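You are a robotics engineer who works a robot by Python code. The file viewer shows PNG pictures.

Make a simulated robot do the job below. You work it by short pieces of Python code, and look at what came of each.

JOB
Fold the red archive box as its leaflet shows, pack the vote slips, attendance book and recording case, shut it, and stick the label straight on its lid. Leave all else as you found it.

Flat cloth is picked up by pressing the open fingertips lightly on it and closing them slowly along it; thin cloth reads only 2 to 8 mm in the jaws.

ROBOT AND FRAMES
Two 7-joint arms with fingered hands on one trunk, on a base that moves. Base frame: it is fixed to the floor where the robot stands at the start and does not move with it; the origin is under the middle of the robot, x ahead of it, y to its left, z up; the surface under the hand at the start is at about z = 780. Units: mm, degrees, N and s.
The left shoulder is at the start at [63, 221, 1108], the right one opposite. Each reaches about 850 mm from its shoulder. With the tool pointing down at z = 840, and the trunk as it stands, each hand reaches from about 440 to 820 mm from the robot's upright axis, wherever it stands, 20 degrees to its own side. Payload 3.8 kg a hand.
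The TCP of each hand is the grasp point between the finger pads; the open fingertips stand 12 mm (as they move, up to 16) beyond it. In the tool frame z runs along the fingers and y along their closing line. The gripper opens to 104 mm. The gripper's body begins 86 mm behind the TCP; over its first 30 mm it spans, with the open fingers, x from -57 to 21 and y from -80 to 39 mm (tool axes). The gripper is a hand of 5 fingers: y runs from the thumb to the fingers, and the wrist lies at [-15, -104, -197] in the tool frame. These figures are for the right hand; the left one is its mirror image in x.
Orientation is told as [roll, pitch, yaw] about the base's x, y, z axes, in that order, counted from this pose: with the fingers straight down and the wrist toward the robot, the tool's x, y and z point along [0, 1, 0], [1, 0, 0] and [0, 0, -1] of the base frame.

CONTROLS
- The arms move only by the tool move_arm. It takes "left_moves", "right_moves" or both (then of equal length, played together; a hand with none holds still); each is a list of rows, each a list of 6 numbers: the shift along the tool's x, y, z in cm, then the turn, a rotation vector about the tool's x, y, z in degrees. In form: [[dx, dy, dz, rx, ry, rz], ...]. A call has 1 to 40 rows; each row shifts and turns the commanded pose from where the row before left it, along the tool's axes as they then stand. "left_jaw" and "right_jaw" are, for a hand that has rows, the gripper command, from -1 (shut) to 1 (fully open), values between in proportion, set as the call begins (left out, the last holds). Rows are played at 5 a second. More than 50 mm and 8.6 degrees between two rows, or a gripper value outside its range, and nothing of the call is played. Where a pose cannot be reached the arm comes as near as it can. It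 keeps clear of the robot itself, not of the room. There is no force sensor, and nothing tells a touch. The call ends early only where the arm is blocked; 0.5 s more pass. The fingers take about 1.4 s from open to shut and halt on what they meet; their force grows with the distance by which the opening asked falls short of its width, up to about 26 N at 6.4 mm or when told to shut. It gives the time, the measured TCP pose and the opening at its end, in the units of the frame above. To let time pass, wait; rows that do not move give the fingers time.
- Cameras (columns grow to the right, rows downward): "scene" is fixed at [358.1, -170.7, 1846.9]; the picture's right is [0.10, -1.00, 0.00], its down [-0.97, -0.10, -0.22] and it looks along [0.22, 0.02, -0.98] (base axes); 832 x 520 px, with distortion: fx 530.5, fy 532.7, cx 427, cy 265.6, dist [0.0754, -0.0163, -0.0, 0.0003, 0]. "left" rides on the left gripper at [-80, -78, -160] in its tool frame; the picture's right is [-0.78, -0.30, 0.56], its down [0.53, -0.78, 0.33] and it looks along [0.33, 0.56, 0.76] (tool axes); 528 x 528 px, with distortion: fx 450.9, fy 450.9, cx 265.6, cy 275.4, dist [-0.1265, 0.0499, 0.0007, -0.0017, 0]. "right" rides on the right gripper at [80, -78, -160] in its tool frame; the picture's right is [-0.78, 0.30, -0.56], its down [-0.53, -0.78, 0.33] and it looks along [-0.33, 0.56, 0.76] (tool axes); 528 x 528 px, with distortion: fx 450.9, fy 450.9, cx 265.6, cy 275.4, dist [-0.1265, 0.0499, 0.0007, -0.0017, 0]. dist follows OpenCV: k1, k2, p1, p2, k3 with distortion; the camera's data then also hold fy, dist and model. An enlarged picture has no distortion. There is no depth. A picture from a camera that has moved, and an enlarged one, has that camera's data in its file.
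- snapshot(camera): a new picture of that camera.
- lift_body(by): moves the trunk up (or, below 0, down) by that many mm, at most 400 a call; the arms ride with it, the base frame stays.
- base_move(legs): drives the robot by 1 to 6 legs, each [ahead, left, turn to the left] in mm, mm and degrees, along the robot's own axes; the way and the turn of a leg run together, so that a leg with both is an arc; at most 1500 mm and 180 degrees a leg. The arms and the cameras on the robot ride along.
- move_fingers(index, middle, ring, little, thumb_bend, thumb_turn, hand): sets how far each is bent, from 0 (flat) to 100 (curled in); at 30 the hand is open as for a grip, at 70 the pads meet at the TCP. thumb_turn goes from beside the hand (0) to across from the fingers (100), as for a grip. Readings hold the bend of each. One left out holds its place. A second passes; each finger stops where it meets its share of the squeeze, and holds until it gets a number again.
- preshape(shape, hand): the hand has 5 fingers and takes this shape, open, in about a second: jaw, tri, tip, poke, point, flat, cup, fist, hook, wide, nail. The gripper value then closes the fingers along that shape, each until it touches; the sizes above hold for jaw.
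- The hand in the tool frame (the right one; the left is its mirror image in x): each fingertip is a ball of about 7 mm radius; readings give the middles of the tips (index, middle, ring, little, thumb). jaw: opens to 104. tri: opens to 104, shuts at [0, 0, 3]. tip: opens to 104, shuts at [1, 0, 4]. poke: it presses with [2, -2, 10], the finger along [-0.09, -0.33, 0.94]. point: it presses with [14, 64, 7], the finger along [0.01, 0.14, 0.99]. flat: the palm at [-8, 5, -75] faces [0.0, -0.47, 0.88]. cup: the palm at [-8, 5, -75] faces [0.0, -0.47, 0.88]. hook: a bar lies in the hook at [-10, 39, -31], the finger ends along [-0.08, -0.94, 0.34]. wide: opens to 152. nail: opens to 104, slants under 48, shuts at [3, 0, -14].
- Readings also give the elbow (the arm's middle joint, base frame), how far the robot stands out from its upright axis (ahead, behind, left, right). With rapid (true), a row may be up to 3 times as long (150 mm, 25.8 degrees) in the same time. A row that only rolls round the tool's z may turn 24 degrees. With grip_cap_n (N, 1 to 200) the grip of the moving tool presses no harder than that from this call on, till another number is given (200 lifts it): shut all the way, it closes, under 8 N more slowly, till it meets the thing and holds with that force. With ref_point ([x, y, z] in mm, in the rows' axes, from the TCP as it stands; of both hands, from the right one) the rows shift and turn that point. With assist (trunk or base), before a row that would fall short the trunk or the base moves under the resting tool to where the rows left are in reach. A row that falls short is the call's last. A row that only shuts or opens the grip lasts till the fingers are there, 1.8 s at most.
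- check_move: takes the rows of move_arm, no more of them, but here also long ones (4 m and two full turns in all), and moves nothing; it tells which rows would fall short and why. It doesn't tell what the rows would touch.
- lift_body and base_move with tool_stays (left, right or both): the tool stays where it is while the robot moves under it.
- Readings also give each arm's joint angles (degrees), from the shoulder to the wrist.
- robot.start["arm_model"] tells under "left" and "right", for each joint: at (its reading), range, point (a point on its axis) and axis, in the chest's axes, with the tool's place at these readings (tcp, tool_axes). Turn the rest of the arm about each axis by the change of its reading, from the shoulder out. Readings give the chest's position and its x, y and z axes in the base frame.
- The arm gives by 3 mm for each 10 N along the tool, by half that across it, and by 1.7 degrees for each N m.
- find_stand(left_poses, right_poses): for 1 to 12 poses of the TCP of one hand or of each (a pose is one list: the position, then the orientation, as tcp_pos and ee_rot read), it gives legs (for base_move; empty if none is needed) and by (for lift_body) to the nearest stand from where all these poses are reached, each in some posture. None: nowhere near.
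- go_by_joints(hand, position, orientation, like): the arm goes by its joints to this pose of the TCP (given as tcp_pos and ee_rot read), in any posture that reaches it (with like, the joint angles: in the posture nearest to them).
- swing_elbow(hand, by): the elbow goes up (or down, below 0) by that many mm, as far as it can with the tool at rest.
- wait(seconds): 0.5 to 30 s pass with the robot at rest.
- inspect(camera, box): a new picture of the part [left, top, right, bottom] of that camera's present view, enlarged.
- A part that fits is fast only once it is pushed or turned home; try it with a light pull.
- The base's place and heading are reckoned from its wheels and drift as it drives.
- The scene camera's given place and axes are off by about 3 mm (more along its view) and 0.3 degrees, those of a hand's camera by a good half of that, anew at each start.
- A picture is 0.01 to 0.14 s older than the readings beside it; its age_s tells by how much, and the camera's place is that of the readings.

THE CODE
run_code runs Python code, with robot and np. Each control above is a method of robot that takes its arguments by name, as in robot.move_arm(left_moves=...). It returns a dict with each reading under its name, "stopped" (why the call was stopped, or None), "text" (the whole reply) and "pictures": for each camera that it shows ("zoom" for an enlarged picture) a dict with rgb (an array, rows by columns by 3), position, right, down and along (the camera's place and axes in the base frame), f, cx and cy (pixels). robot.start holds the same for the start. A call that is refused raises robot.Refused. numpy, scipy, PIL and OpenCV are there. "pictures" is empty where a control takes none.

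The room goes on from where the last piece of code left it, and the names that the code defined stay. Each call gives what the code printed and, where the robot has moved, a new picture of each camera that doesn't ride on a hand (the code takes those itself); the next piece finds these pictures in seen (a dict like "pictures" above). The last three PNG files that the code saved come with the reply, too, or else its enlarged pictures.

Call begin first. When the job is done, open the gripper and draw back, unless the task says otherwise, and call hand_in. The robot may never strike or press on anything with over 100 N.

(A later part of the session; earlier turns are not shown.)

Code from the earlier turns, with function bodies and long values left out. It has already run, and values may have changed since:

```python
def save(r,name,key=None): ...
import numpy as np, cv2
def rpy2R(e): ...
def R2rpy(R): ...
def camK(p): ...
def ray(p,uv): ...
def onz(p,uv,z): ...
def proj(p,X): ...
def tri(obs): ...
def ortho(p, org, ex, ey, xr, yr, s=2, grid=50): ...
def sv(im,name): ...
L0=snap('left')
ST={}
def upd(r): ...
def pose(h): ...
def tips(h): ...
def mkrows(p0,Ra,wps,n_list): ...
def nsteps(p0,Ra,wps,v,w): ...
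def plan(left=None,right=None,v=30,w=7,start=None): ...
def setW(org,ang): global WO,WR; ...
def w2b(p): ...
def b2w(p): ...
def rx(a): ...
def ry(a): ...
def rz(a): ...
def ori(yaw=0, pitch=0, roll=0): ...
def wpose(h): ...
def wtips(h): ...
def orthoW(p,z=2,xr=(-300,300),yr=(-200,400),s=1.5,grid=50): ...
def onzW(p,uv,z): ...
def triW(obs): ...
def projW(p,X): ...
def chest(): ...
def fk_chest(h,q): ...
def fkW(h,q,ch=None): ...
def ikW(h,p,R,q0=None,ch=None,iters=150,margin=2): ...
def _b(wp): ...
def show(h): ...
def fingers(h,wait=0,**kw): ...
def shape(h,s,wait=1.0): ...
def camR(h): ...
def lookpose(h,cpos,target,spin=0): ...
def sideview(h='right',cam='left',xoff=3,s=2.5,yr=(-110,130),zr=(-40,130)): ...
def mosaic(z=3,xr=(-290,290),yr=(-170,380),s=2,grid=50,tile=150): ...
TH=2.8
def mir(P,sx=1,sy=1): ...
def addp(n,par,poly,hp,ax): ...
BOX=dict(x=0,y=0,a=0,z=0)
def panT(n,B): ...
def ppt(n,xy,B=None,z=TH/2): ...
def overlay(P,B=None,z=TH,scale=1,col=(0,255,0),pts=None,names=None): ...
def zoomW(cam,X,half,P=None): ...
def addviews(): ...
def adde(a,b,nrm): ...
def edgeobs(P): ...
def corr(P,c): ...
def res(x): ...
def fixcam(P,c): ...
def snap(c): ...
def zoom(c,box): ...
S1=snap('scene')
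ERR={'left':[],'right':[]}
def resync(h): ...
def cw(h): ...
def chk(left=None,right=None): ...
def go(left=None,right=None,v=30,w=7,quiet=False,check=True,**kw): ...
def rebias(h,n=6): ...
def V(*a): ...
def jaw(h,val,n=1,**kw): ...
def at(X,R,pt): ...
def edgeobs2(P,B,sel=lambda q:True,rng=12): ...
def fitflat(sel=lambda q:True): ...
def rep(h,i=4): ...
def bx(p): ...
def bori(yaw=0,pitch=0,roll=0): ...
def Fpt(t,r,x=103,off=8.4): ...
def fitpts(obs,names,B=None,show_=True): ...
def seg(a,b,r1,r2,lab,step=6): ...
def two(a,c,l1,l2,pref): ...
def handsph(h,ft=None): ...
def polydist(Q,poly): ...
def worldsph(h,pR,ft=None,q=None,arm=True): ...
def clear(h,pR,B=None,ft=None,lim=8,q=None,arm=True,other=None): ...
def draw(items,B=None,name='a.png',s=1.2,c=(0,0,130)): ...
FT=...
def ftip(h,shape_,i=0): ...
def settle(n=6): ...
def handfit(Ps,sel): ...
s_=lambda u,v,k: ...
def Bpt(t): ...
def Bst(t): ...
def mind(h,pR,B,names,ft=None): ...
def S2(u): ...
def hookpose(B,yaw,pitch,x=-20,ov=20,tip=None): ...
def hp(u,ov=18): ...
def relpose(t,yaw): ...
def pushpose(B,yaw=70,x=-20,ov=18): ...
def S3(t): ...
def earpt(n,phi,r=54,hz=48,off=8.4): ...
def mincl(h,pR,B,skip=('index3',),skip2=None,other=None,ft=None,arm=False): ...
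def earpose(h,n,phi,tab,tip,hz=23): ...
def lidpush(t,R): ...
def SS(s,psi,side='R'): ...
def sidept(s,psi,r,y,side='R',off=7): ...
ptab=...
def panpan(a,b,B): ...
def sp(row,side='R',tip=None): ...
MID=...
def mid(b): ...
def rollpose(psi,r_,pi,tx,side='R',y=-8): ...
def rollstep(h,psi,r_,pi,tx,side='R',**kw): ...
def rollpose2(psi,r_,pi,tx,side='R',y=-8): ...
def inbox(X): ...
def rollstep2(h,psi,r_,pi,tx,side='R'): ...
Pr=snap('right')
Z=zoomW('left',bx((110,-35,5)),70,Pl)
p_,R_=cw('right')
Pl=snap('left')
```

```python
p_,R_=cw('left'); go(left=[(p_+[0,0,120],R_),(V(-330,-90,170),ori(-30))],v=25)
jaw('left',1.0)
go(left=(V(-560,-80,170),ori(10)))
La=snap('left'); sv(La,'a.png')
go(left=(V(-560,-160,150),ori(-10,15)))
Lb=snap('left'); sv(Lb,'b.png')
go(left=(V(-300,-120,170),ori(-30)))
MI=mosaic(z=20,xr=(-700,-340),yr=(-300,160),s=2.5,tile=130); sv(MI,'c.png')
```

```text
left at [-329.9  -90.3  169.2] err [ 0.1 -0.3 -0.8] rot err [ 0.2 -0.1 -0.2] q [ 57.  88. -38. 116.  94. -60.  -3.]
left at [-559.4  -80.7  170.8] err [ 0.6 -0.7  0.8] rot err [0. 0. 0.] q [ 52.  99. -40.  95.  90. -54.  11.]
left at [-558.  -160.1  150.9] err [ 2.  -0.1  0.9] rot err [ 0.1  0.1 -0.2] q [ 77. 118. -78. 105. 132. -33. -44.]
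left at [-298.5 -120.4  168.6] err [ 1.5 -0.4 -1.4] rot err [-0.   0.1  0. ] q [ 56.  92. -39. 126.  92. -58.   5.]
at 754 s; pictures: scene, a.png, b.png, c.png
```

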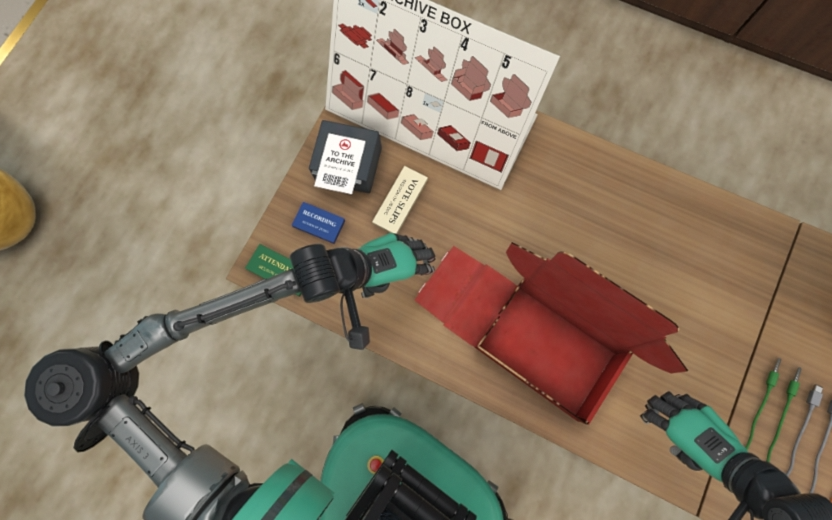

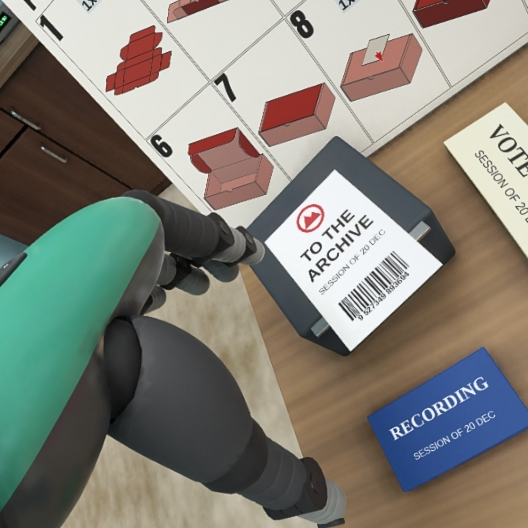

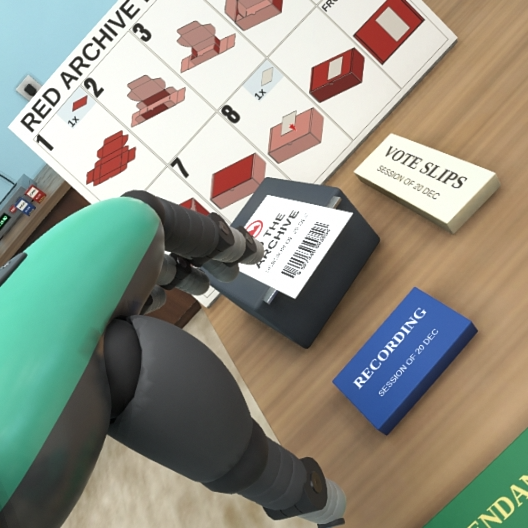

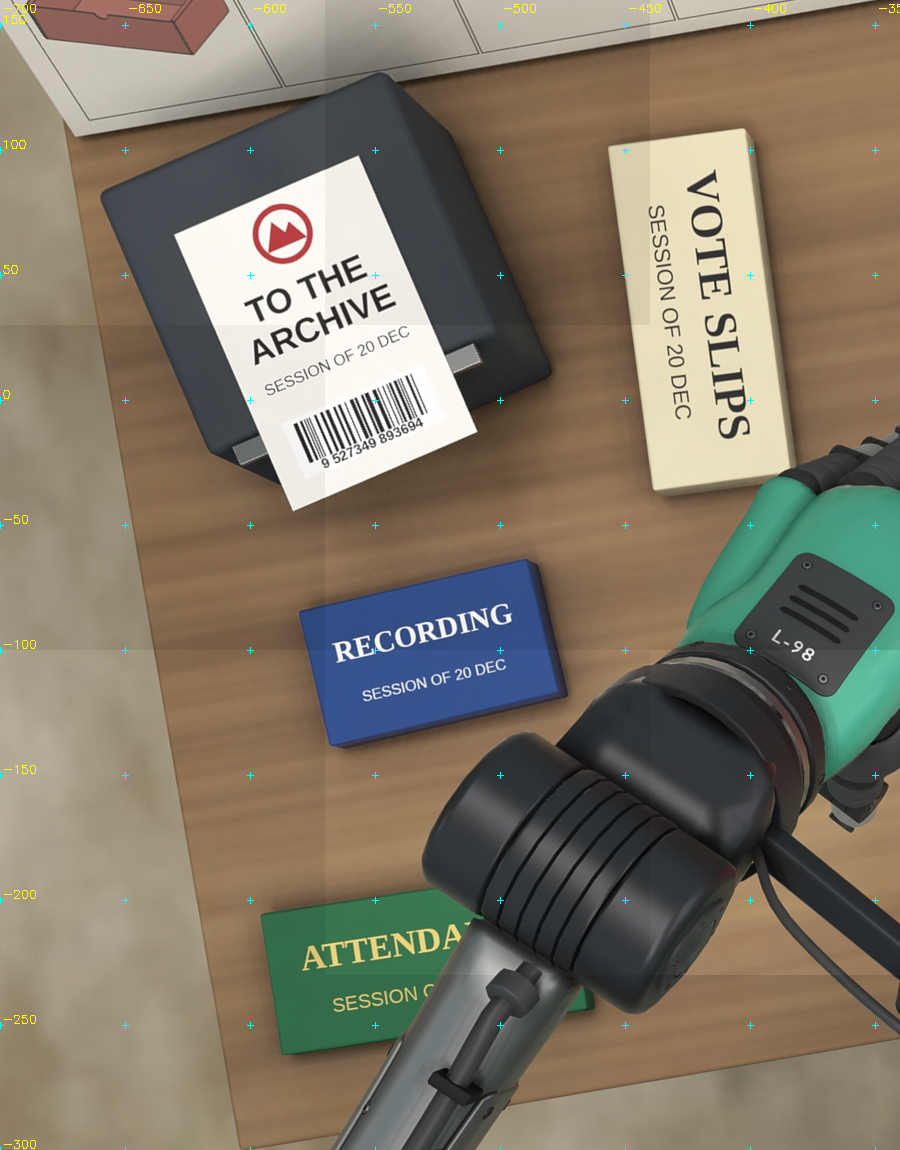

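```python
def mo(u,v): return projW(S1,[-700+u/2.5,160-v/2.5,20])[0]
def T2(m,*o): 
    X,e=triW([(S1,mo(*m))]+list(o)); print(X,e); return X
print('vote'); VS=np.array([T2((608,147),(Lb,(355,170))),T2((745,128),(Lb,(391,133))),T2((790,470),(Lb,(495,175))),T2((652,490),(Lb,(449,221)))])
print('rec'); RC=np.array([T2((299,611),(Lb,(333,383)),(La,(367,417))),T2((527,559),(Lb,(415,287)),(La,(483,347))),T2((559,692),(Lb,(473,318))),T2((330,745),(Lb,(383,424)),(La,(405,490)))])
print('label'); LB=np.array([T2((174,234),(La,(264,229))),T2((359,155),(La,(336,169))),T2((477,432),(La,(443,265)),(Lb,(354,213))),T2((293,511),(La,(352,351)),(Lb,(296,299)))])
print('attendance (start pictures)')
L0c=fixcam(L0,'left') if False else L0
for uv in ((287,384),(430,369),(438,450),(288,453)): print(b2w(onz(L0,uv,780+18)),b2w(onz(L0,uv,780+25)))
```

```text
vote
[-456.3  101.8   15.5] [1.86, 1.86]
[-402.4  110.2   14.1] [0.99, 0.99]
[-384.8  -27.2   11.4] [1.28, 1.28]
[-438.2  -36.6   16.1] [2.31, 2.31]
rec
[-584.6  -84.3    8.8] [1.5, 0.89, 1.62]
[-491.3  -63.5   11.5] [1.39, 1.15, 1.22]
[-476.7 -117.1   14.8] [1.47, 1.47]
[-567.6 -139.1   15.9] [2.26, 3.39, 1.54]
label
[-595.6   45.2   94.2] [1.18, 1.18]
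[-536.3   81.4   72.1] [0.28, 0.28]
[-490.3  -25.2   73.8] [1.33, 1.08, 1.36]
[-560.7  -54.9   72.6] [1.23, 1.11, 0.86]
attendance (start pictures)
[-597.1 -208.3   16.8] [-592.7 -209.    23.8]
[-476.1 -190.6   16.8] [-474.2 -191.7   23.8]
[-468.2 -246.5   16.8] [-466.5 -246.4   23.8]
[-587.9 -264.2   16.8] [-583.7 -263.8   23.8]
at 754 s; pictures: none, as the robot has not moved
```

```python
OBS={'vote':(np.array([[-456,102],[-402,110],[-383,-28],[-438,-37]]),20),'rec':(np.array([[-582,-84],[-490,-63],[-475,-117],[-568,-139]]),20),
'att':(np.array([[-597,-208],[-476,-190],[-466,-247],[-588,-264]]),22),'disp':(np.array([[-640,70],[-525,115],[-478,10],[-490,-26],[-561,-56],[-595,-35]]),76),
'leaf':(np.array([[-680,110],[-262,180],[-285,330],[-705,260]]),260)}
def obscl(h,pR,ft=None,q=None):
    X,r,lab,_=worldsph(h,pR,ft,q); o={}
    for n,(poly,ht) in OBS.items():
        d=np.hypot(polydist(X[:,:2],poly.astype(float)),np.maximum(X[:,2]-ht,0))-r
        if d.min()<30: o[n]=(round(d.min()),str(lab[d.argmin()]))
    return o
shape('right','tri',0); shape('left','flat',1.5); jaw('right',0.0); shape('left','flat',0.5)
print(ST['left_fingertips'],ST['right_fingertips'])
P=fitflat(lambda q:q[0]<0 and abs(q[1])<76)
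g=bx((25,-76,0))
go(right=[(g+[80,20,135],bori(20)),(g+[0,0,120],bori(0))]); go(right=(g+[0,0,47],bori(0)),v=15)
jaw('right',-1); upd(robot.wait(seconds=0.5)); print(ST['right_fingertips'],ST['right_finger_gap'])
go(right=[(g+[0,9,72],bori(0)),(g+[0,23,97],bori(0))],v=8)
Zs=zoomW('scene',bx((0,20,40)),140); Bt={**BOX,'tx':-19,'z':24.5,'y':BOX['y']+4}; sv(overlay(Zs,Bt,scale=1.5),'a.png')
ml=np.array(ST['left_fingertips'][1]); Rl=bori(-70,24)
wp=[at((-305,-105,50),Rl,ml),at((-295,-102,11),Rl,ml),at((-240,-82,11),Rl,ml)]
for w_ in wp: print(clear('left',w_,Bt,lim=10),obscl('left',w_))
```

```text
[[-12.0, 93.3, -21.2], [12.1, 105.7, -19.6], [32.7, 98.4, -23.4], [53.5, 72.8, -33.0], [-40.5, 55.6, -46.0]] [[8.9, 33.1, 3.6], [-9.0, 32.1, 3.5], [-24.7, -7.8, -55.2], [-35.7, -7.8, -62.4], [-0.2, -34.0, 2.5]]
box [-0.05, -44.6, 0.03] 20 0.12
right at [  22.7 -120.7  118.5] err [-2.2 -0.1 -1.5] rot err [0.1 0.  0.2] q [ 93.  37. -85. 126.  48. -92.  86.]
right at [  25.5 -122.1   46.6] err [ 0.5 -1.5 -0.4] rot err [0.  0.  0.2] q [ 87.  37. -92. 124.  38. -87.  89.]
[[10.6, 3.1, 4.1], [-9.7, 3.6, 3.4], [-24.8, -7.3, -64.1], [-37.6, -7.2, -69.3], [1.5, -8.2, 2.7]] 0.0
right at [ 24.1 -99.3  96.2] err [-0.8 -1.7 -0.8] rot err [-0.3 -0.1  0.1] q [ 92.  37. -87. 122.  46. -88.  84.]
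  q[59, 86, -80, 86, 162, -60, -112] {}
table/index3:0 table/little3:3 table/middle3:4 table/ring3:5 table/index2:6 table/little2:8 table/thumb2:8 table/thumb3:8 table/ring2:9  q[51, 81, -74, 82, 162, -59, -115] {'rec': (17, 'palm'), 'att': (2, 'wrist')}
table/index3:0 IL/middle1:2 IL/middle2:2 table/little3:3 table/middle3:4 table/ring3:5 table/index2:6 table/little2:8 table/thumb2:8  q[48, 78, -69, 87, 156, -51, -108] {'rec': (25, 'wrist'), 'att': (19, 'wrist')}
at 772 s; pictures: scene, a.png
```

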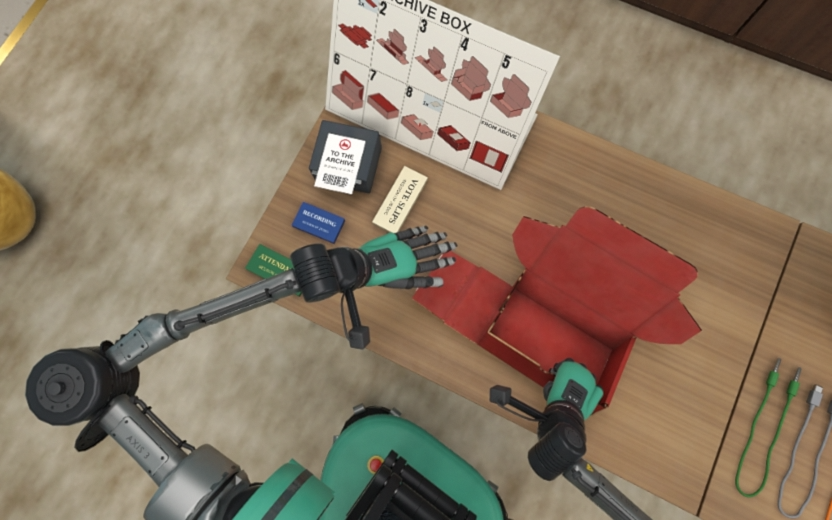

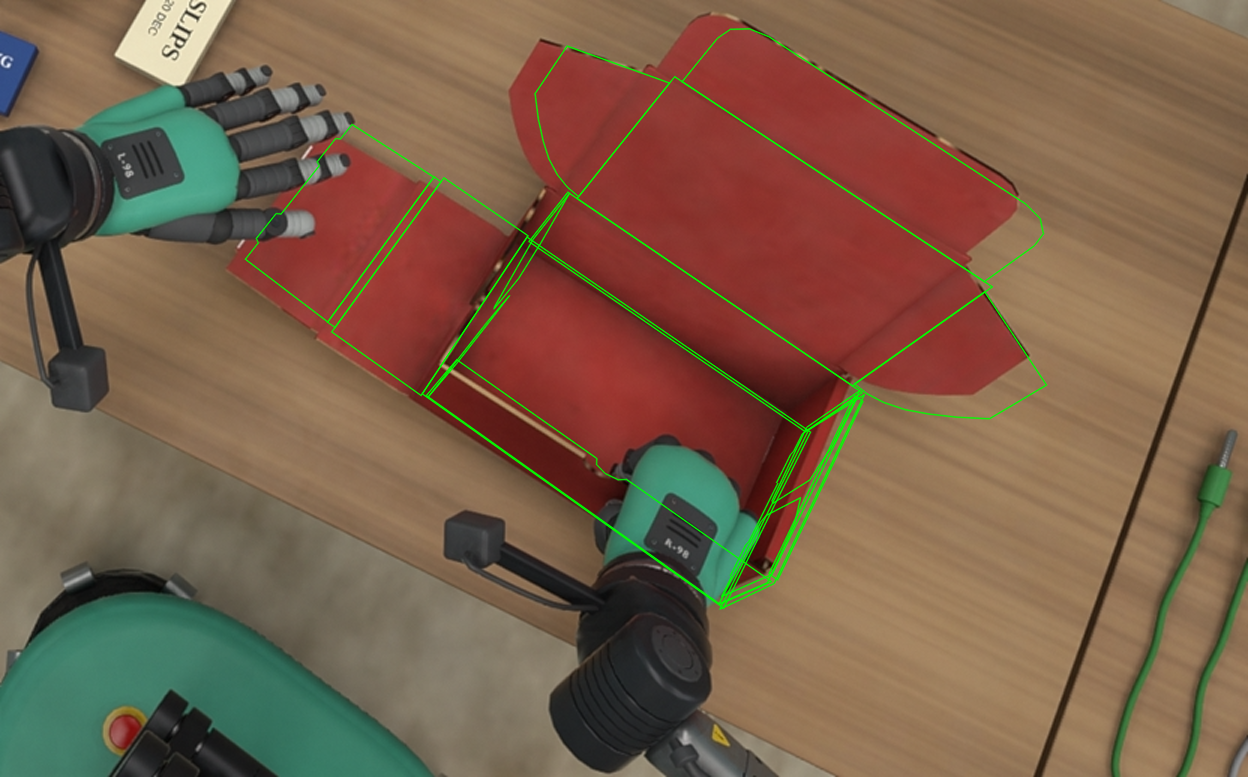

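```python
o=fitpts([(Zs,s_(227,268,1.5),'IL',(-270,-70),TH),(Zs,s_(317,339,1.5),'SL',(-192.8,-77),TH),(Zs,s_(419,181,1.5),'SL',(-192.8,77),TH),(Zs,s_(541,40,1.5),'DL',(-172,267),1.4),(Zs,s_(1028,355,1.5),'DR',(172,267),1.4),(Zs,s_(442,364,1.5),'F',(-116.3,-148.3),1.4),(Zs,s_(720,603,1.5),'base',(119.3,-76),1.4)],['x','y','a','tx','z','B'],Bt)
Bt.update(o); print(ppt('IL',(-270,-40),Bt,0))
Rl=bori(-72,16)
wp=[at((-315,-108,60),Rl,ml),at((-300,-104,13),Rl,ml),at((-248,-88,13),Rl,ml)]
for w_ in wp: print(clear('left',w_,Bt,lim=10),obscl('left',w_))
print(chk(left=wp))
```

```text
{'x': -8.6, 'y': -44.0, 'a': 2.5, 'tx': -20.8, 'z': 25.5, 'B': 86.7} res mm [-0.7  1.5 -0.8  0.3  1.   1.   0.2 -0.1  1.4  0.7  0.1 -1.5 -1.3 -1.8]
[-276.7  -93.1   39.7]
  q[56, 89, -70, 89, 149, -62, -101] {}
table/index3:4 table/middle3:6 table/ring3:8 table/little3:10  q[52, 84, -70, 86, 149, -58, -105] {'att': (30, 'wrist')}
IL/middle1:-6 IL/middle2:-6 IL/ring2:2 IL/ring3:3 table/index3:4 table/middle3:6 IL/middle3:8 table/ring3:8 IL/ring1:9  q[47, 80, -63, 91, 143, -52, -96] {}
every row is in reach
at 772 s; pictures: scene
```

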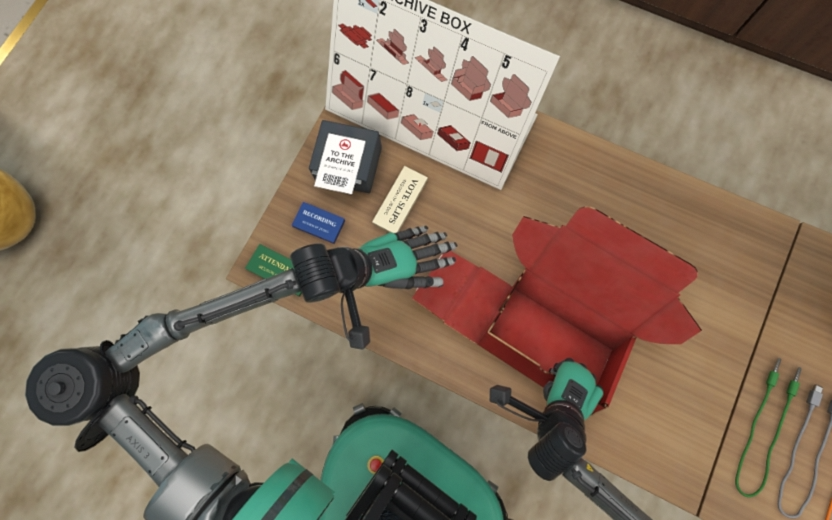

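```python
go(left=[at((-320,-108,130),Rl,ml),wp[0],at((-300,-104,12),Rl,ml)],v=20); go(left=at((-245,-87,12),Rl,ml),v=8)
go(right=[(g+[0,9,72],bori(0)),(g+[0,1,48],bori(0))],v=8)
jaw('right',0.0); upd(robot.wait(seconds=0.5))
go(right=[(g+[0,1,125],bori(0))],v=15)
shape('right','jaw',1.0); jaw('right',0.1)
BOX.update(x=-6,y=-45,a=1.5)
go(right=[(bx((50,-30,125)),bori(45)),(bx((50,-12,120)),bori(90))]); go(right=(bx((50,-12,30)),bori(90)),v=20); go(right=(bx((50,-12,7)),bori(90)),v=5)
Zs=zoomW('scene',bx((-50,0,40)),110); sv(overlay(Zs,SS(10,3,'L'),scale=1.5),'a.png')
Pr=snap('right'); sv(overlay(Pr,SS(10,3,'L'),scale=2),'b.png')
```

```text
left at [-389.6 -145.7  -34.5] err [-1.9 -0.5  1.5] rot err [-0.2  0.  -0.3] q [  49.   84.  -67.   85.  149.  -59. -104.]
left at [-333.8 -129.6  -35.9] err [-1.1 -1.4  0.1] rot err [-0.1  0.1 -0.4] q [ 50.  80. -66.  91. 143. -52. -96.]
right at [  24.1 -120.1   47.1] err [-0.8 -0.5 -0.9] rot err [0.1 0.  0.2] q [ 86.  37. -91. 124.  38. -87.  89.]
right at [  23.7 -120.2  123.1] err [-1.2 -0.7 -1.9] rot err [-0.1 -0.1  0.2] q [ 93.  37. -84. 126.  49. -93.  86.]
right at [ 41.7 -56.7 118.2] err [-2.6 -1.  -1.8] rot err [-0.1 -0.   0.1] q [ 89.  40. -76.  91. 106. -69. -45.]
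right at [ 43.4 -57.5  30.5] err [-0.9 -1.8  0.5] rot err [ 0.1 -0.2  0.2] q [ 81.  39. -79.  88. 103. -62. -51.]
right at [ 43.2 -55.5  13.6] err [-1.1  0.2  6.6] rot err [0.2 0.2 0. ] q [ 79.  38. -79.  87. 102. -61. -52.]
at 793 s; pictures: scene, a.png, b.png
```

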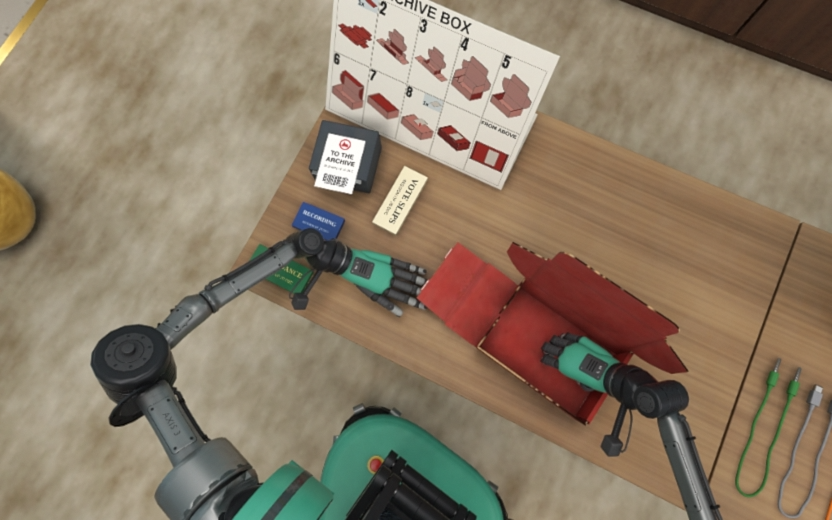

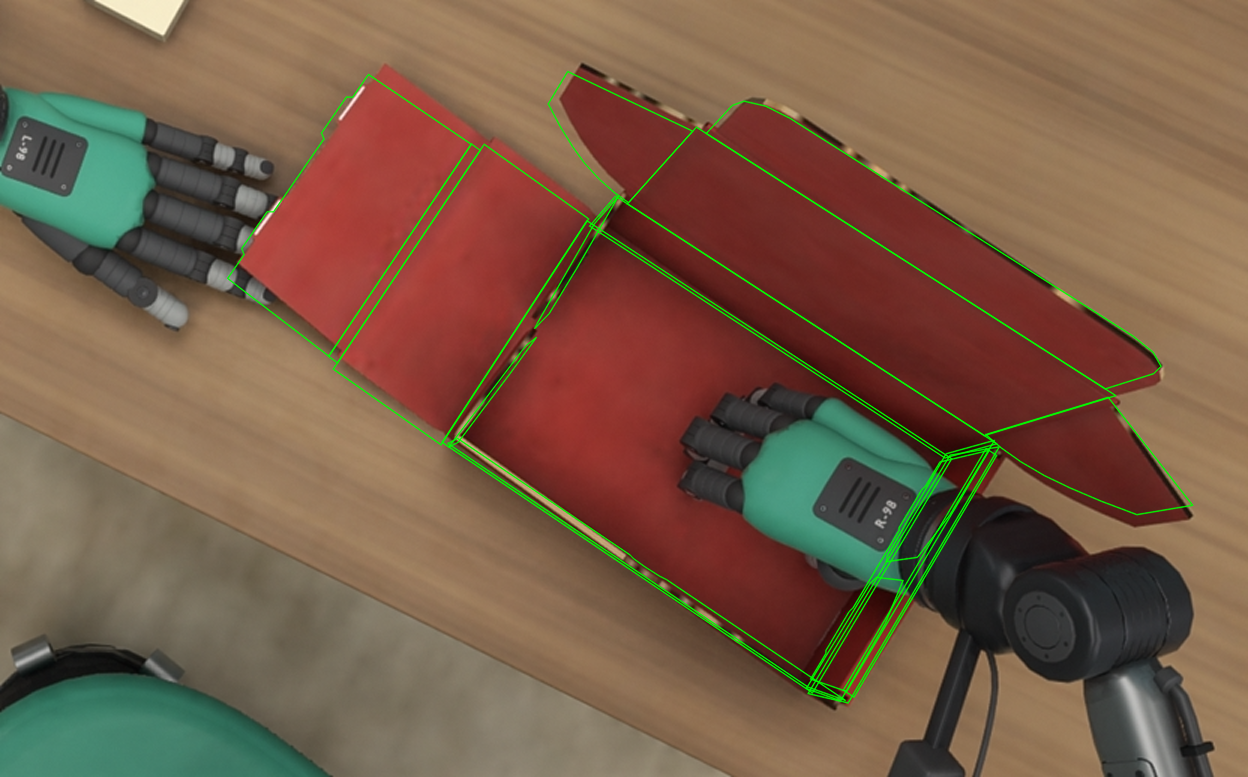

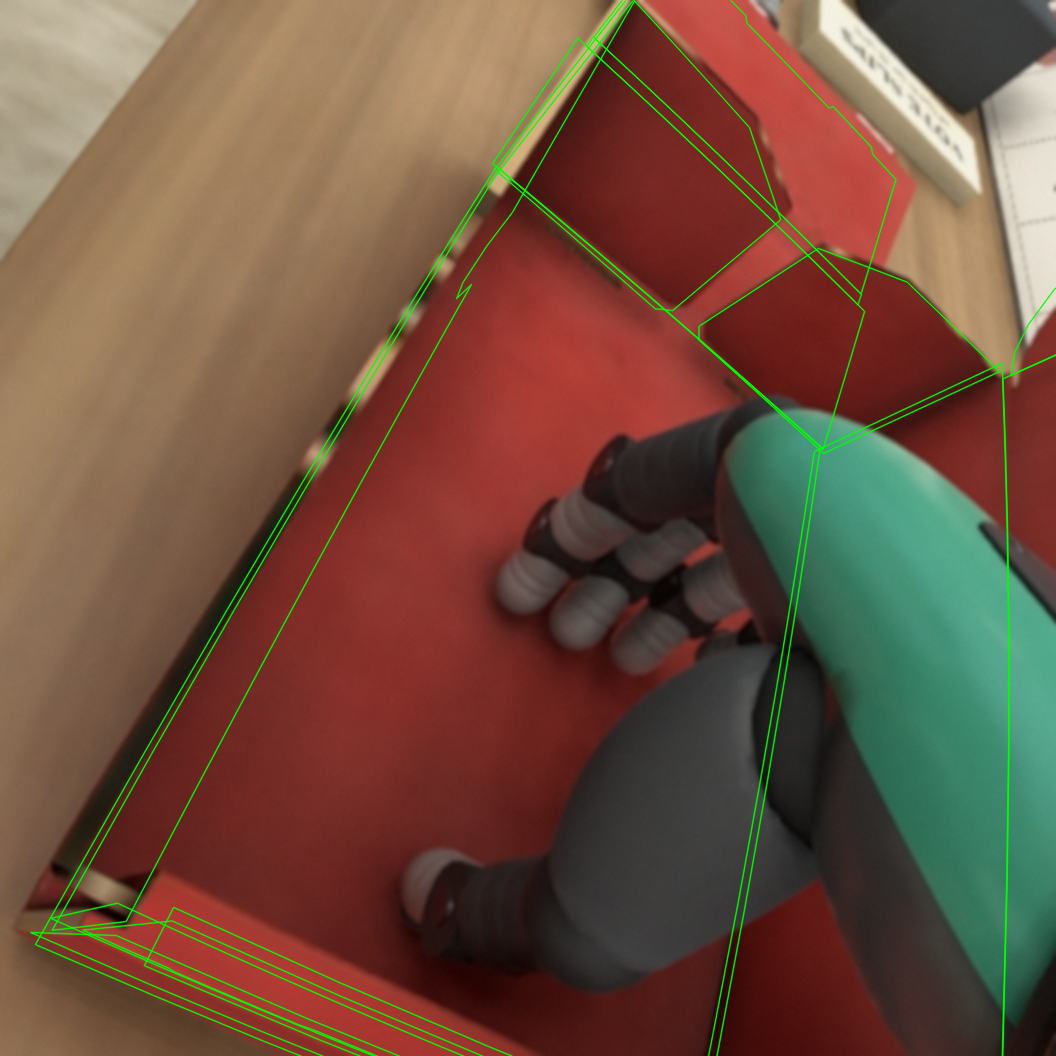

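```python
import inspect as _i
obs=[(Zs,s_(385,65,1.5),'IL',(-270,70),TH),(Zs,s_(238,262,1.5),'IL',(-270,-70),TH),(Zs,s_(493,138,1.5),'SL',(-192.8,77),TH),(Zs,s_(459,437,1.5),'F',(-116.3,-148.3),TH/2),(Zs,s_(582,66,1.5),'DL',(-172,267),TH/2),(Zs,s_(1192,517,1.5),'DR',(172,267),TH/2),(Zs,s_(836,708,1.5),'base',(119.3,-75.5),0)]
o=fitpts(obs,['x','y','a','SL','B','IL'],{**BOX,'SL':5})
B_={**BOX,**o}
Z=zoomW('scene',V(-60,-30,40),125)
sv(overlay(Z,B_,scale=1.5),'a.png')
sv(cv2.resize(Z['rgb'],None,fx=1.5,fy=1.5,interpolation=cv2.INTER_CUBIC),'b.png')
print(wtips('left'),wtips('right'))
```

```text
{'x': -1.7, 'y': -41.9, 'a': 0.4, 'SL': 8.8, 'B': 88.2, 'IL': 5.6} res mm [ -0.3   1.9   1.3   4.    2.8   1.4   3.6  -1.   -0.    2.8   4.4   0.3 -11.7  -8.2]
[[-249.4 -116.    10.3]
 [-244.1  -90.2   11.8]
 [-258.9  -72.1   13.8]
 [-291.1  -60.6   16. ]
 [-281.7 -156.2   24. ]] [[  8.8 -62.4   9.5]
 [  8.2 -45.4   9.7]
 [  5.4 -29.5  13. ]
 [  4.  -13.7  26.3]
 [ 79.6 -54.1  11. ]]
at 793 s; pictures: a.png, b.png
```

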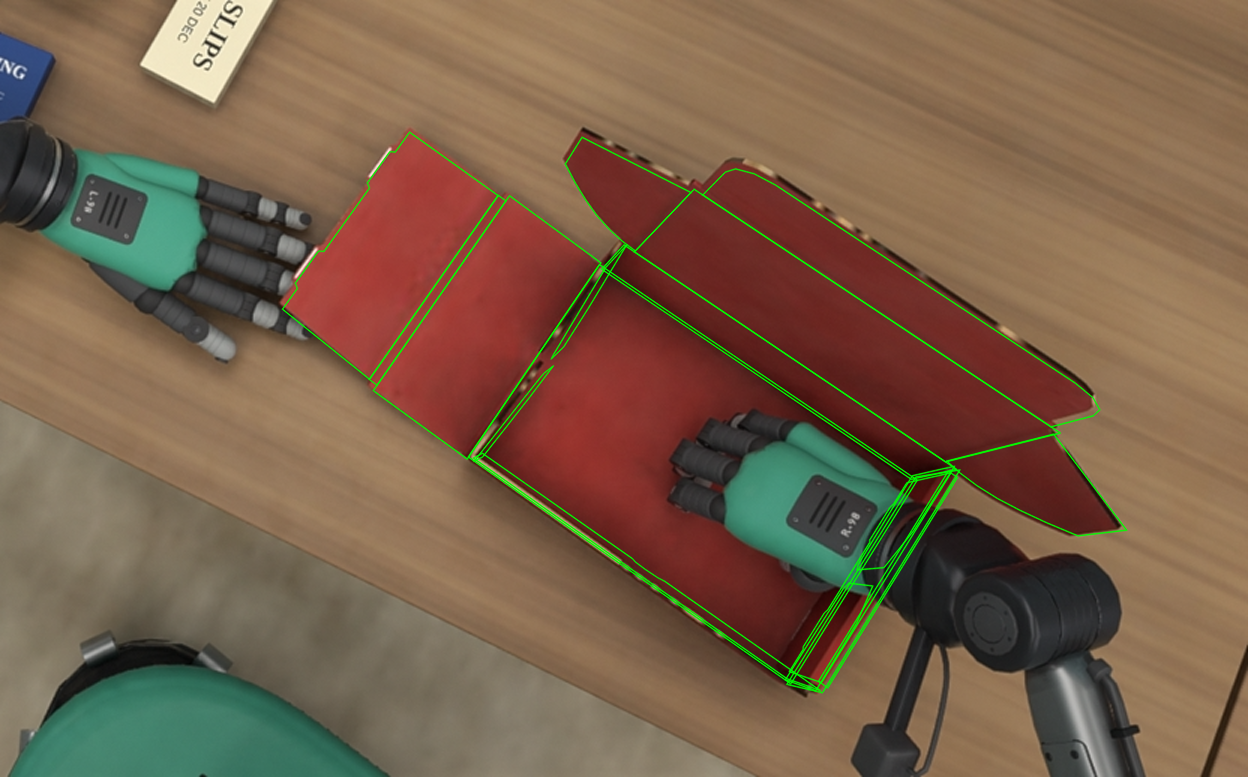

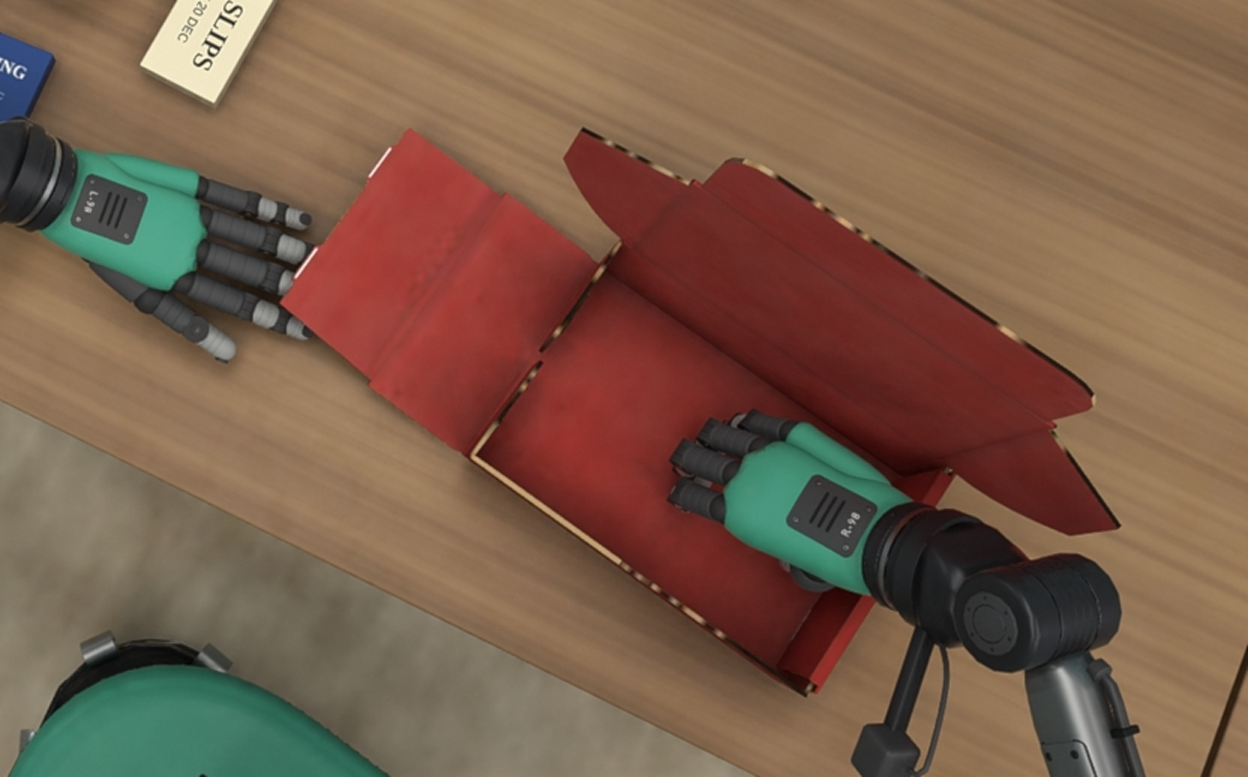

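```python
obs=[(Z,s_(408,129,1.5),'IL',(-270,70),TH),(Z,s_(281,304,1.5),'IL',(-270,-70),TH),(Z,s_(505,194,1.5),'SL',(-192.8,77),TH),(Z,s_(473,457,1.5),'F',(-116.3,-148.3),TH/2),(Z,s_(808,693,1.5),'F',(116.3,-148.3),TH/2),(Z,s_(582,129,1.5),'DL',(-172,267),TH/2),(Z,s_(1120,526,1.5),'DR',(172,267),TH/2),(Z,s_(369,384,1.5),'SL',(-192.8,-77),TH),(Z,s_(819,691,1.5),'SR',(192.8,-77),0)]
o=fitpts(obs,['x','y','a','SL','B','IL','F','DR'],{**BOX,'SL':5})
B_={**BOX,**o}
sv(overlay(Z,B_,scale=1.5),'a.png')
BOX.update(x=o['x'],y=o['y'],a=o['a'])
oth=worldsph('right',cw('right'))
yaws=[-72,-74,-80,-86,-90,-90,-90,-90,-90]
for row,yw in zip(ptab[:9],yaws):
    s,psi,r_,y,pi=row
    pR=at(sidept(s,psi,r_,y,'L'),bori(yw,min(pi,20)),ml)
    print(row,pR[0],clear('left',pR,SS(s,psi,'L'),FT['flat'],other=oth),obscl('left',pR))
```

```text
{'x': -5.0, 'y': -41.0, 'a': 0.0, 'SL': 0.6, 'B': 88.0, 'IL': 18.1, 'F': 84.4, 'DR': 13.8} res mm [ 0.1  0.1 -0.2  0.  -0.5 -0.8 -0.3 -1.2  0.2  1.  -0.3 -0.4  0.5  0.5 -0.6  0.4  1.   0.1]
(10, 5, 33, -40, 24) [-321.1 -121.1  -38.6] IL/middle2:-9 IL/middle3:-7 IL/ring2:-7 IL/index2:-6 IL/index3:-5 IL/middle1:-2 IL/ring3:-2 IL/index1:0 IL/ring1:3  q[49, 78, -66, 89, 147, -53, -100] {}
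(20, 15, 33, -34, 24) [-316.4 -112.2  -13.1] IL/middle2:-2 IL/middle1:-1 IL/middle3:-1 IL/index2:2 IL/index3:2 IL/index1:5 IL/ring2:8 IL/ring3:8  q[52, 77, -65, 89, 145, -56, -96] {}
(35, 18, 35, -25, 24) [-305.9  -94.    16.2] IL/middle3:0 IL/index3:5 IL/middle2:5  q[58, 73, -63, 85, 140, -65, -92] {}
(50, 20, 38, -15, 22) [-287.1  -74.5   41.3] IL/middle3:0  q[63, 66, -62, 80, 135, -72, -90] {}
(65, 20, 40, -12, 20) [-261.4  -65.1   58.5] IL/middle3:0  q[66, 62, -61, 79, 133, -76, -87] {}
(80, 20, 42, -12, 16) [-234.2  -65.1   74.8] IL/middle3:0  q[69, 61, -62, 85, 127, -73, -79] {}
(90, 25, 44, -12, 10) [-212.7  -65.1   86.7] IL/middle3:0  q[72, 60, -63, 90, 119, -73, -70] {}
(90, 50, 46, -12, 0) [-197.5  -65.1   96.9] IL/middle3:0  q[77, 56, -64, 93, 109, -76, -59] {}
(90, 70, 48, -12, -8) [-185.9  -65.1   99.6] IL/middle3:0 IL/ring3:8  q[81, 52, -67, 95, 101, -80, -51] {}
at 793 s; pictures: a.png
```

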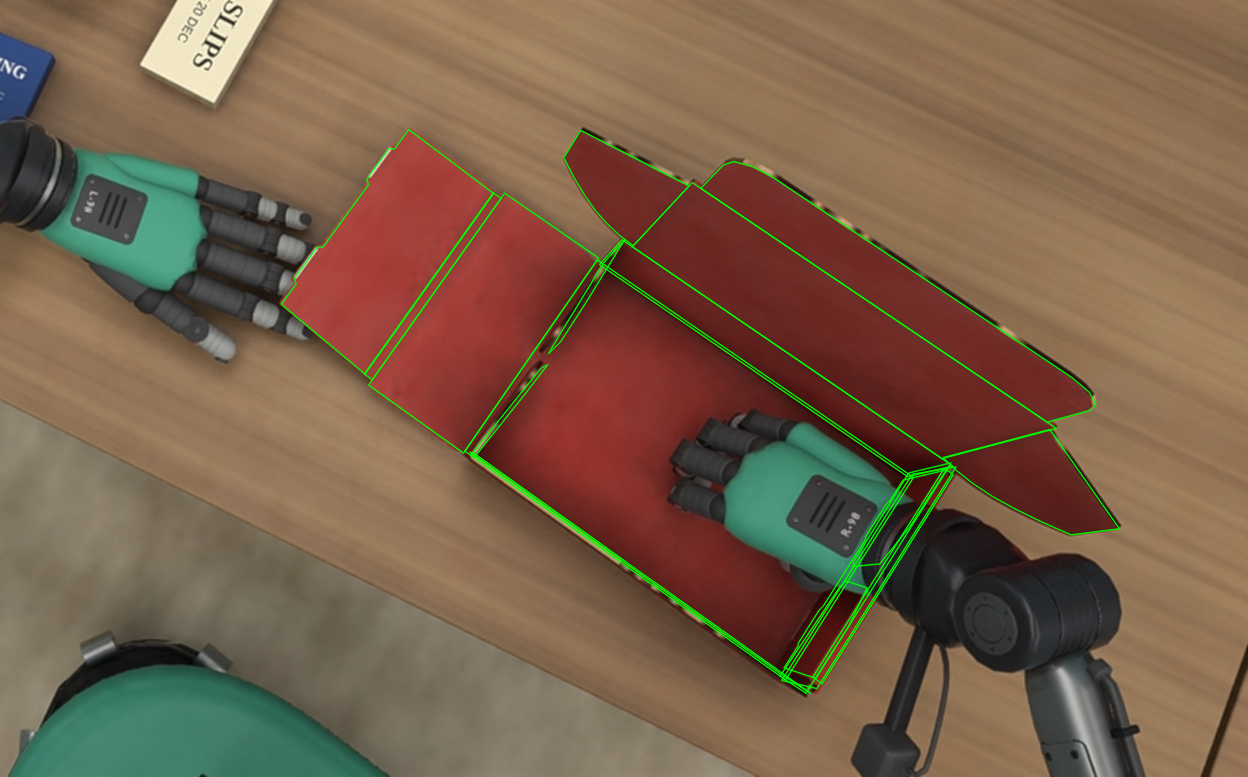

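```python
BOX.update(F=85,B=88,DR=13)
W_=[]
for row,yw in zip(ptab[:7],yaws):
    s,psi,r_,y,pi=row
    W_.append(at(sidept(s,psi,r_,y,'L'),bori(yw,min(pi,20)),ml))
print(cw('left')[0], W_[0][0])
go(left=W_,v=7,w=3)
Z=zoomW('scene',V(-60,-30,40),125)
sv(overlay(Z,SS(90,25,'L'),scale=1.5),'a.png')
print(wtips('left'))
```

```text
[-332.7 -128.3  -36. ] [-321.1 -121.1  -38.6]
left at [-213.   -65.8   88.5] err [-0.3 -0.7  1.8] rot err [ 0.1 -0.4  0.1] q [ 76.  61. -69.  90. 123. -71. -71.]
[[-124.9  -76.8  126. ]
 [-113.2  -55.6  123. ]
 [-120.5  -33.1  129.4]
 [-147.4  -12.3  134.2]
 [-166.6 -106.3  143.7]]
at 801 s; pictures: scene, a.png
```

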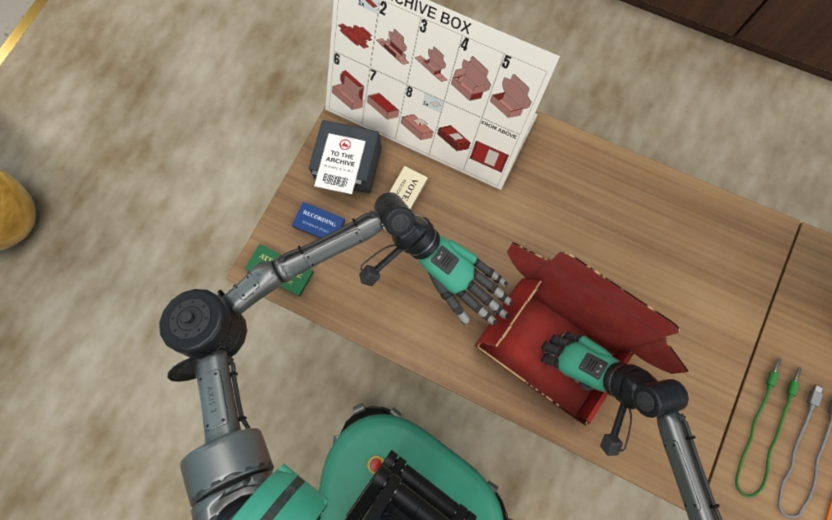

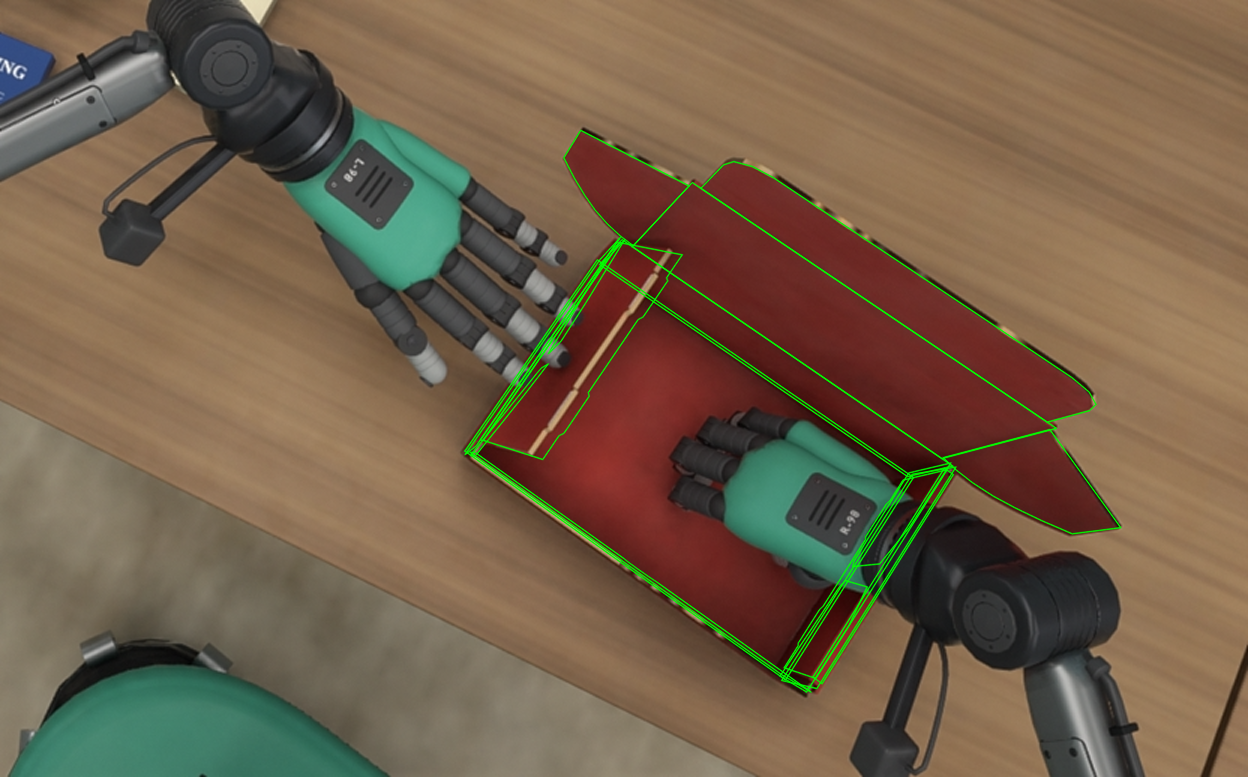

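```python
oth=worldsph('right',cw('right'))
rows=[(90,50,46,-12,0),(90,70,48,-12,-8),(90,85,53,-8,-10)]
for row in rows:
    pR=sp(row,'L',ml); print(row,clear('left',pR,SS(90,row[1],'L'),FT['flat'],other=oth,lim=15))
go(left=[sp(r,'L',ml) for r in rows],v=6,w=3)
Z=zoomW('scene',V(-60,-30,40),125)
sv(overlay(Z,SS(90,85,'L'),scale=1.5,names=['IL','SL','F','base']),'a.png')
print(inbox(wtips('left')), MID)
```

```text
(90, 50, 46, -12, 0) IL/middle3:0 IL/ring3:9 IL/index3:10  q[83, 57, -72, 93, 112, -73, -60]
(90, 70, 48, -12, -8) IL/middle3:0 IL/ring3:8 IL/index3:9  q[87, 54, -75, 95, 105, -76, -52]
(90, 85, 53, -8, -10) IL/middle3:0 IL/ring3:6 IL/index3:7  q[87, 51, -76, 94, 102, -76, -50]
left at [-175.8  -62.9   92.4] err [-0.3 -1.8  0.9] rot err [ 0.  -0.4  0. ] q [ 86.  51. -75.  94. 102. -76. -50.]
[[ -75.2  -32.8   97.5]
 [ -63.6  -12.7   93. ]
 [ -69.9   10.9   99.1]
 [ -92.1   32.6  113.4]
 [-108.3  -62.3  128.5]] {0: (-11, 106, -19), 10: (-10, 92, -8), 20: (-11, 75, 1), 30: (-11, 59, 4), 40: (-11, 46, 4), 50: (-11, 33.6, 3.5), 60: (-11, 20, 3.7), 70: (-11, 7, 4.3)}
at 803 s; pictures: scene, a.png
```

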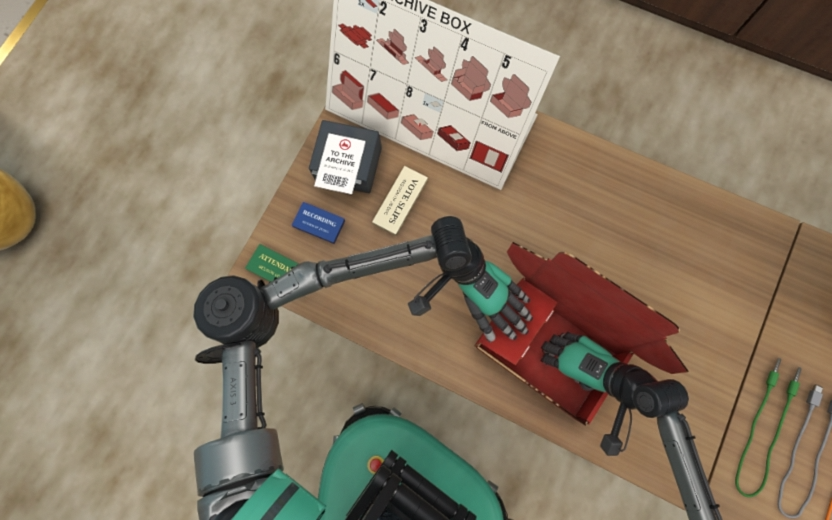

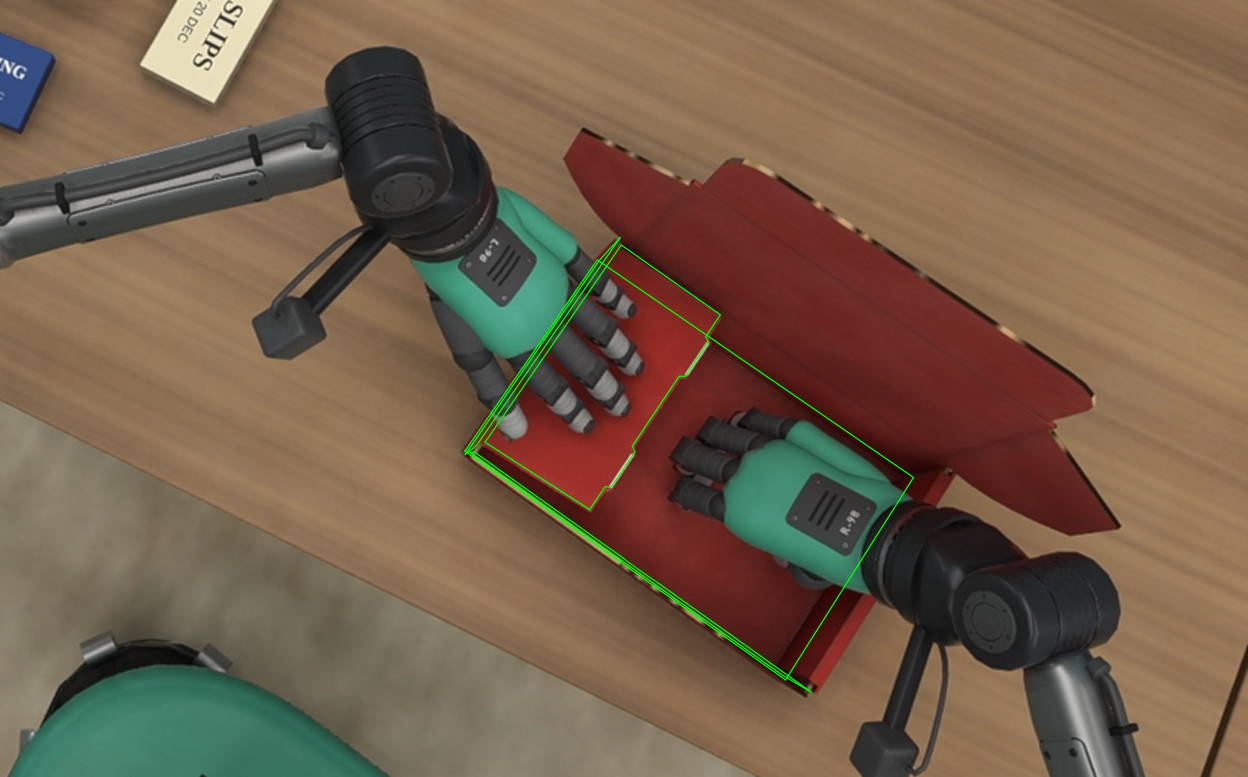

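```python
midL=lambda b: mid(b)*V(-1,1,1)
fingers('left',thumb_turn=100,thumb_bend=30); fingers('left',thumb_turn=100,thumb_bend=30)
print(ST['left_bend'],inbox(wtips('left'))[4])
for b in (6,12,18,24,30):
    go(left=sp((90,85,53,-8,-10+b/6),'L',midL(b-3)),v=8,quiet=True,check=False)
    fingers('left',index=b,middle=b,ring=b,little=b)
    T=inbox(wtips('left')); print(b,ST['left_bend'],T[1],T[4],ERR['left'][-1][:3])
Z=zoomW('scene',V(-60,-30,40),125)
sv(overlay(Z,SS(90,85,'L'),scale=1.5,names=['IL','SL','F','base']),'a.png')
oth=worldsph('right',cw('right'))
for a in [(92,52,0,168),(98,50,3,155),(105,48,5,142),(113,46,6,129),(128,45,6,129),(137,47,4,129),(146,49,2,129),(154,51,0,129),(161,52,-2,129)]:
    pR,b=rollpose2(*a,'L'); ft=np.array(FT['jaw'],float)+(np.array(FT['shut'])-np.array(FT['jaw']))*(b-30)/40
    print(a,np.round(inbox(pR[0])),round(b),clear('left',pR,SS(90,a[0],'L'),ft,other=oth,lim=8))
```

```text
[1.0, 0.0, 0.0, 2.0, 31.0, 71.0] [-229.5  -59.8  106.5]
6 [4.0, 2.0, 6.0, 4.0, 32.0, 100.0] [-61.4  -8.8  94.6] [-224.   -20.1  100.5] [ 0.5 -1.   0.9]
12 [11.0, 7.0, 12.0, 12.0, 26.0, 98.0] [-61.5 -12.1  94. ] [-218.1  -19.8  102.2] [ 0.2 -0.4  0.9]
18 [18.0, 17.0, 18.0, 21.0, 23.0, 98.0] [-66.3  -9.2  91. ] [-206.1  -19.7  105.9] [-0.5 -1.6  0.3]
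24 [24.0, 22.0, 23.0, 28.0, 34.0, 97.0] [-64.6  -9.1  91.8] [-195.7  -20.   106.7] [ 0.1 -1.   1.1]
30 [30.0, 28.0, 30.0, 34.0, 34.0, 97.0] [-65.   -7.7  90.8] [-187.2  -20.3  105.1] [ 0.3 -0.1 -0.2]
(92, 52, 0, 168) [-115.  -19.   90.] 35 IL/middle3:0 IL/index3:1 IL/ring3:4  q[83, 48, -74, 93, 107, -69, -51]
(98, 50, 3, 155) [-110.  -19.   82.] 41 IL/middle3:0 IL/index3:1 IL/ring3:4  q[81, 48, -73, 93, 108, -67, -53]
(105, 48, 5, 142) [-104.  -19.   75.] 46 IL/index3:0 IL/middle3:0 IL/ring3:4  q[80, 48, -73, 92, 109, -65, -55]
(113, 46, 6, 129) [-99. -19.  69.] 52 IL/index3:0 IL/middle3:0 SL/thumb3:2 IL/ring3:4 PL/thumb3:7  q[79, 47, -73, 92, 110, -64, -56]
(128, 45, 6, 129) [-101.  -19.   58.] 54 IL/index3:0 IL/middle3:0 SL/thumb3:2 IL/ring3:3  q[78, 48, -73, 91, 110, -63, -57]
(137, 47, 4, 129) [-102.  -19.   51.] 55 IL/index3:0 IL/middle3:0 SL/thumb3:2 IL/ring3:3  q[78, 47, -74, 91, 108, -63, -56]
(146, 49, 2, 129) [-104.  -19.   44.] 56 IL/index3:0 IL/middle3:0 SL/thumb3:2 IL/ring3:3  q[79, 46, -75, 91, 106, -64, -55]
(154, 51, 0, 129) [-106.  -19.   38.] 58 IL/index3:0 IL/middle3:0 IL/ring3:2 SL/thumb3:2  q[79, 46, -76, 91, 104, -64, -54]
(161, 52, -2, 129) [-109.  -19.   34.] 60 IL/index3:0 IL/middle3:0 IL/ring3:2 SL/thumb3:2 IL/little3:8  q[80, 45, -77, 91, 103, -65, -53]
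at 815 s; pictures: scene, a.png
```

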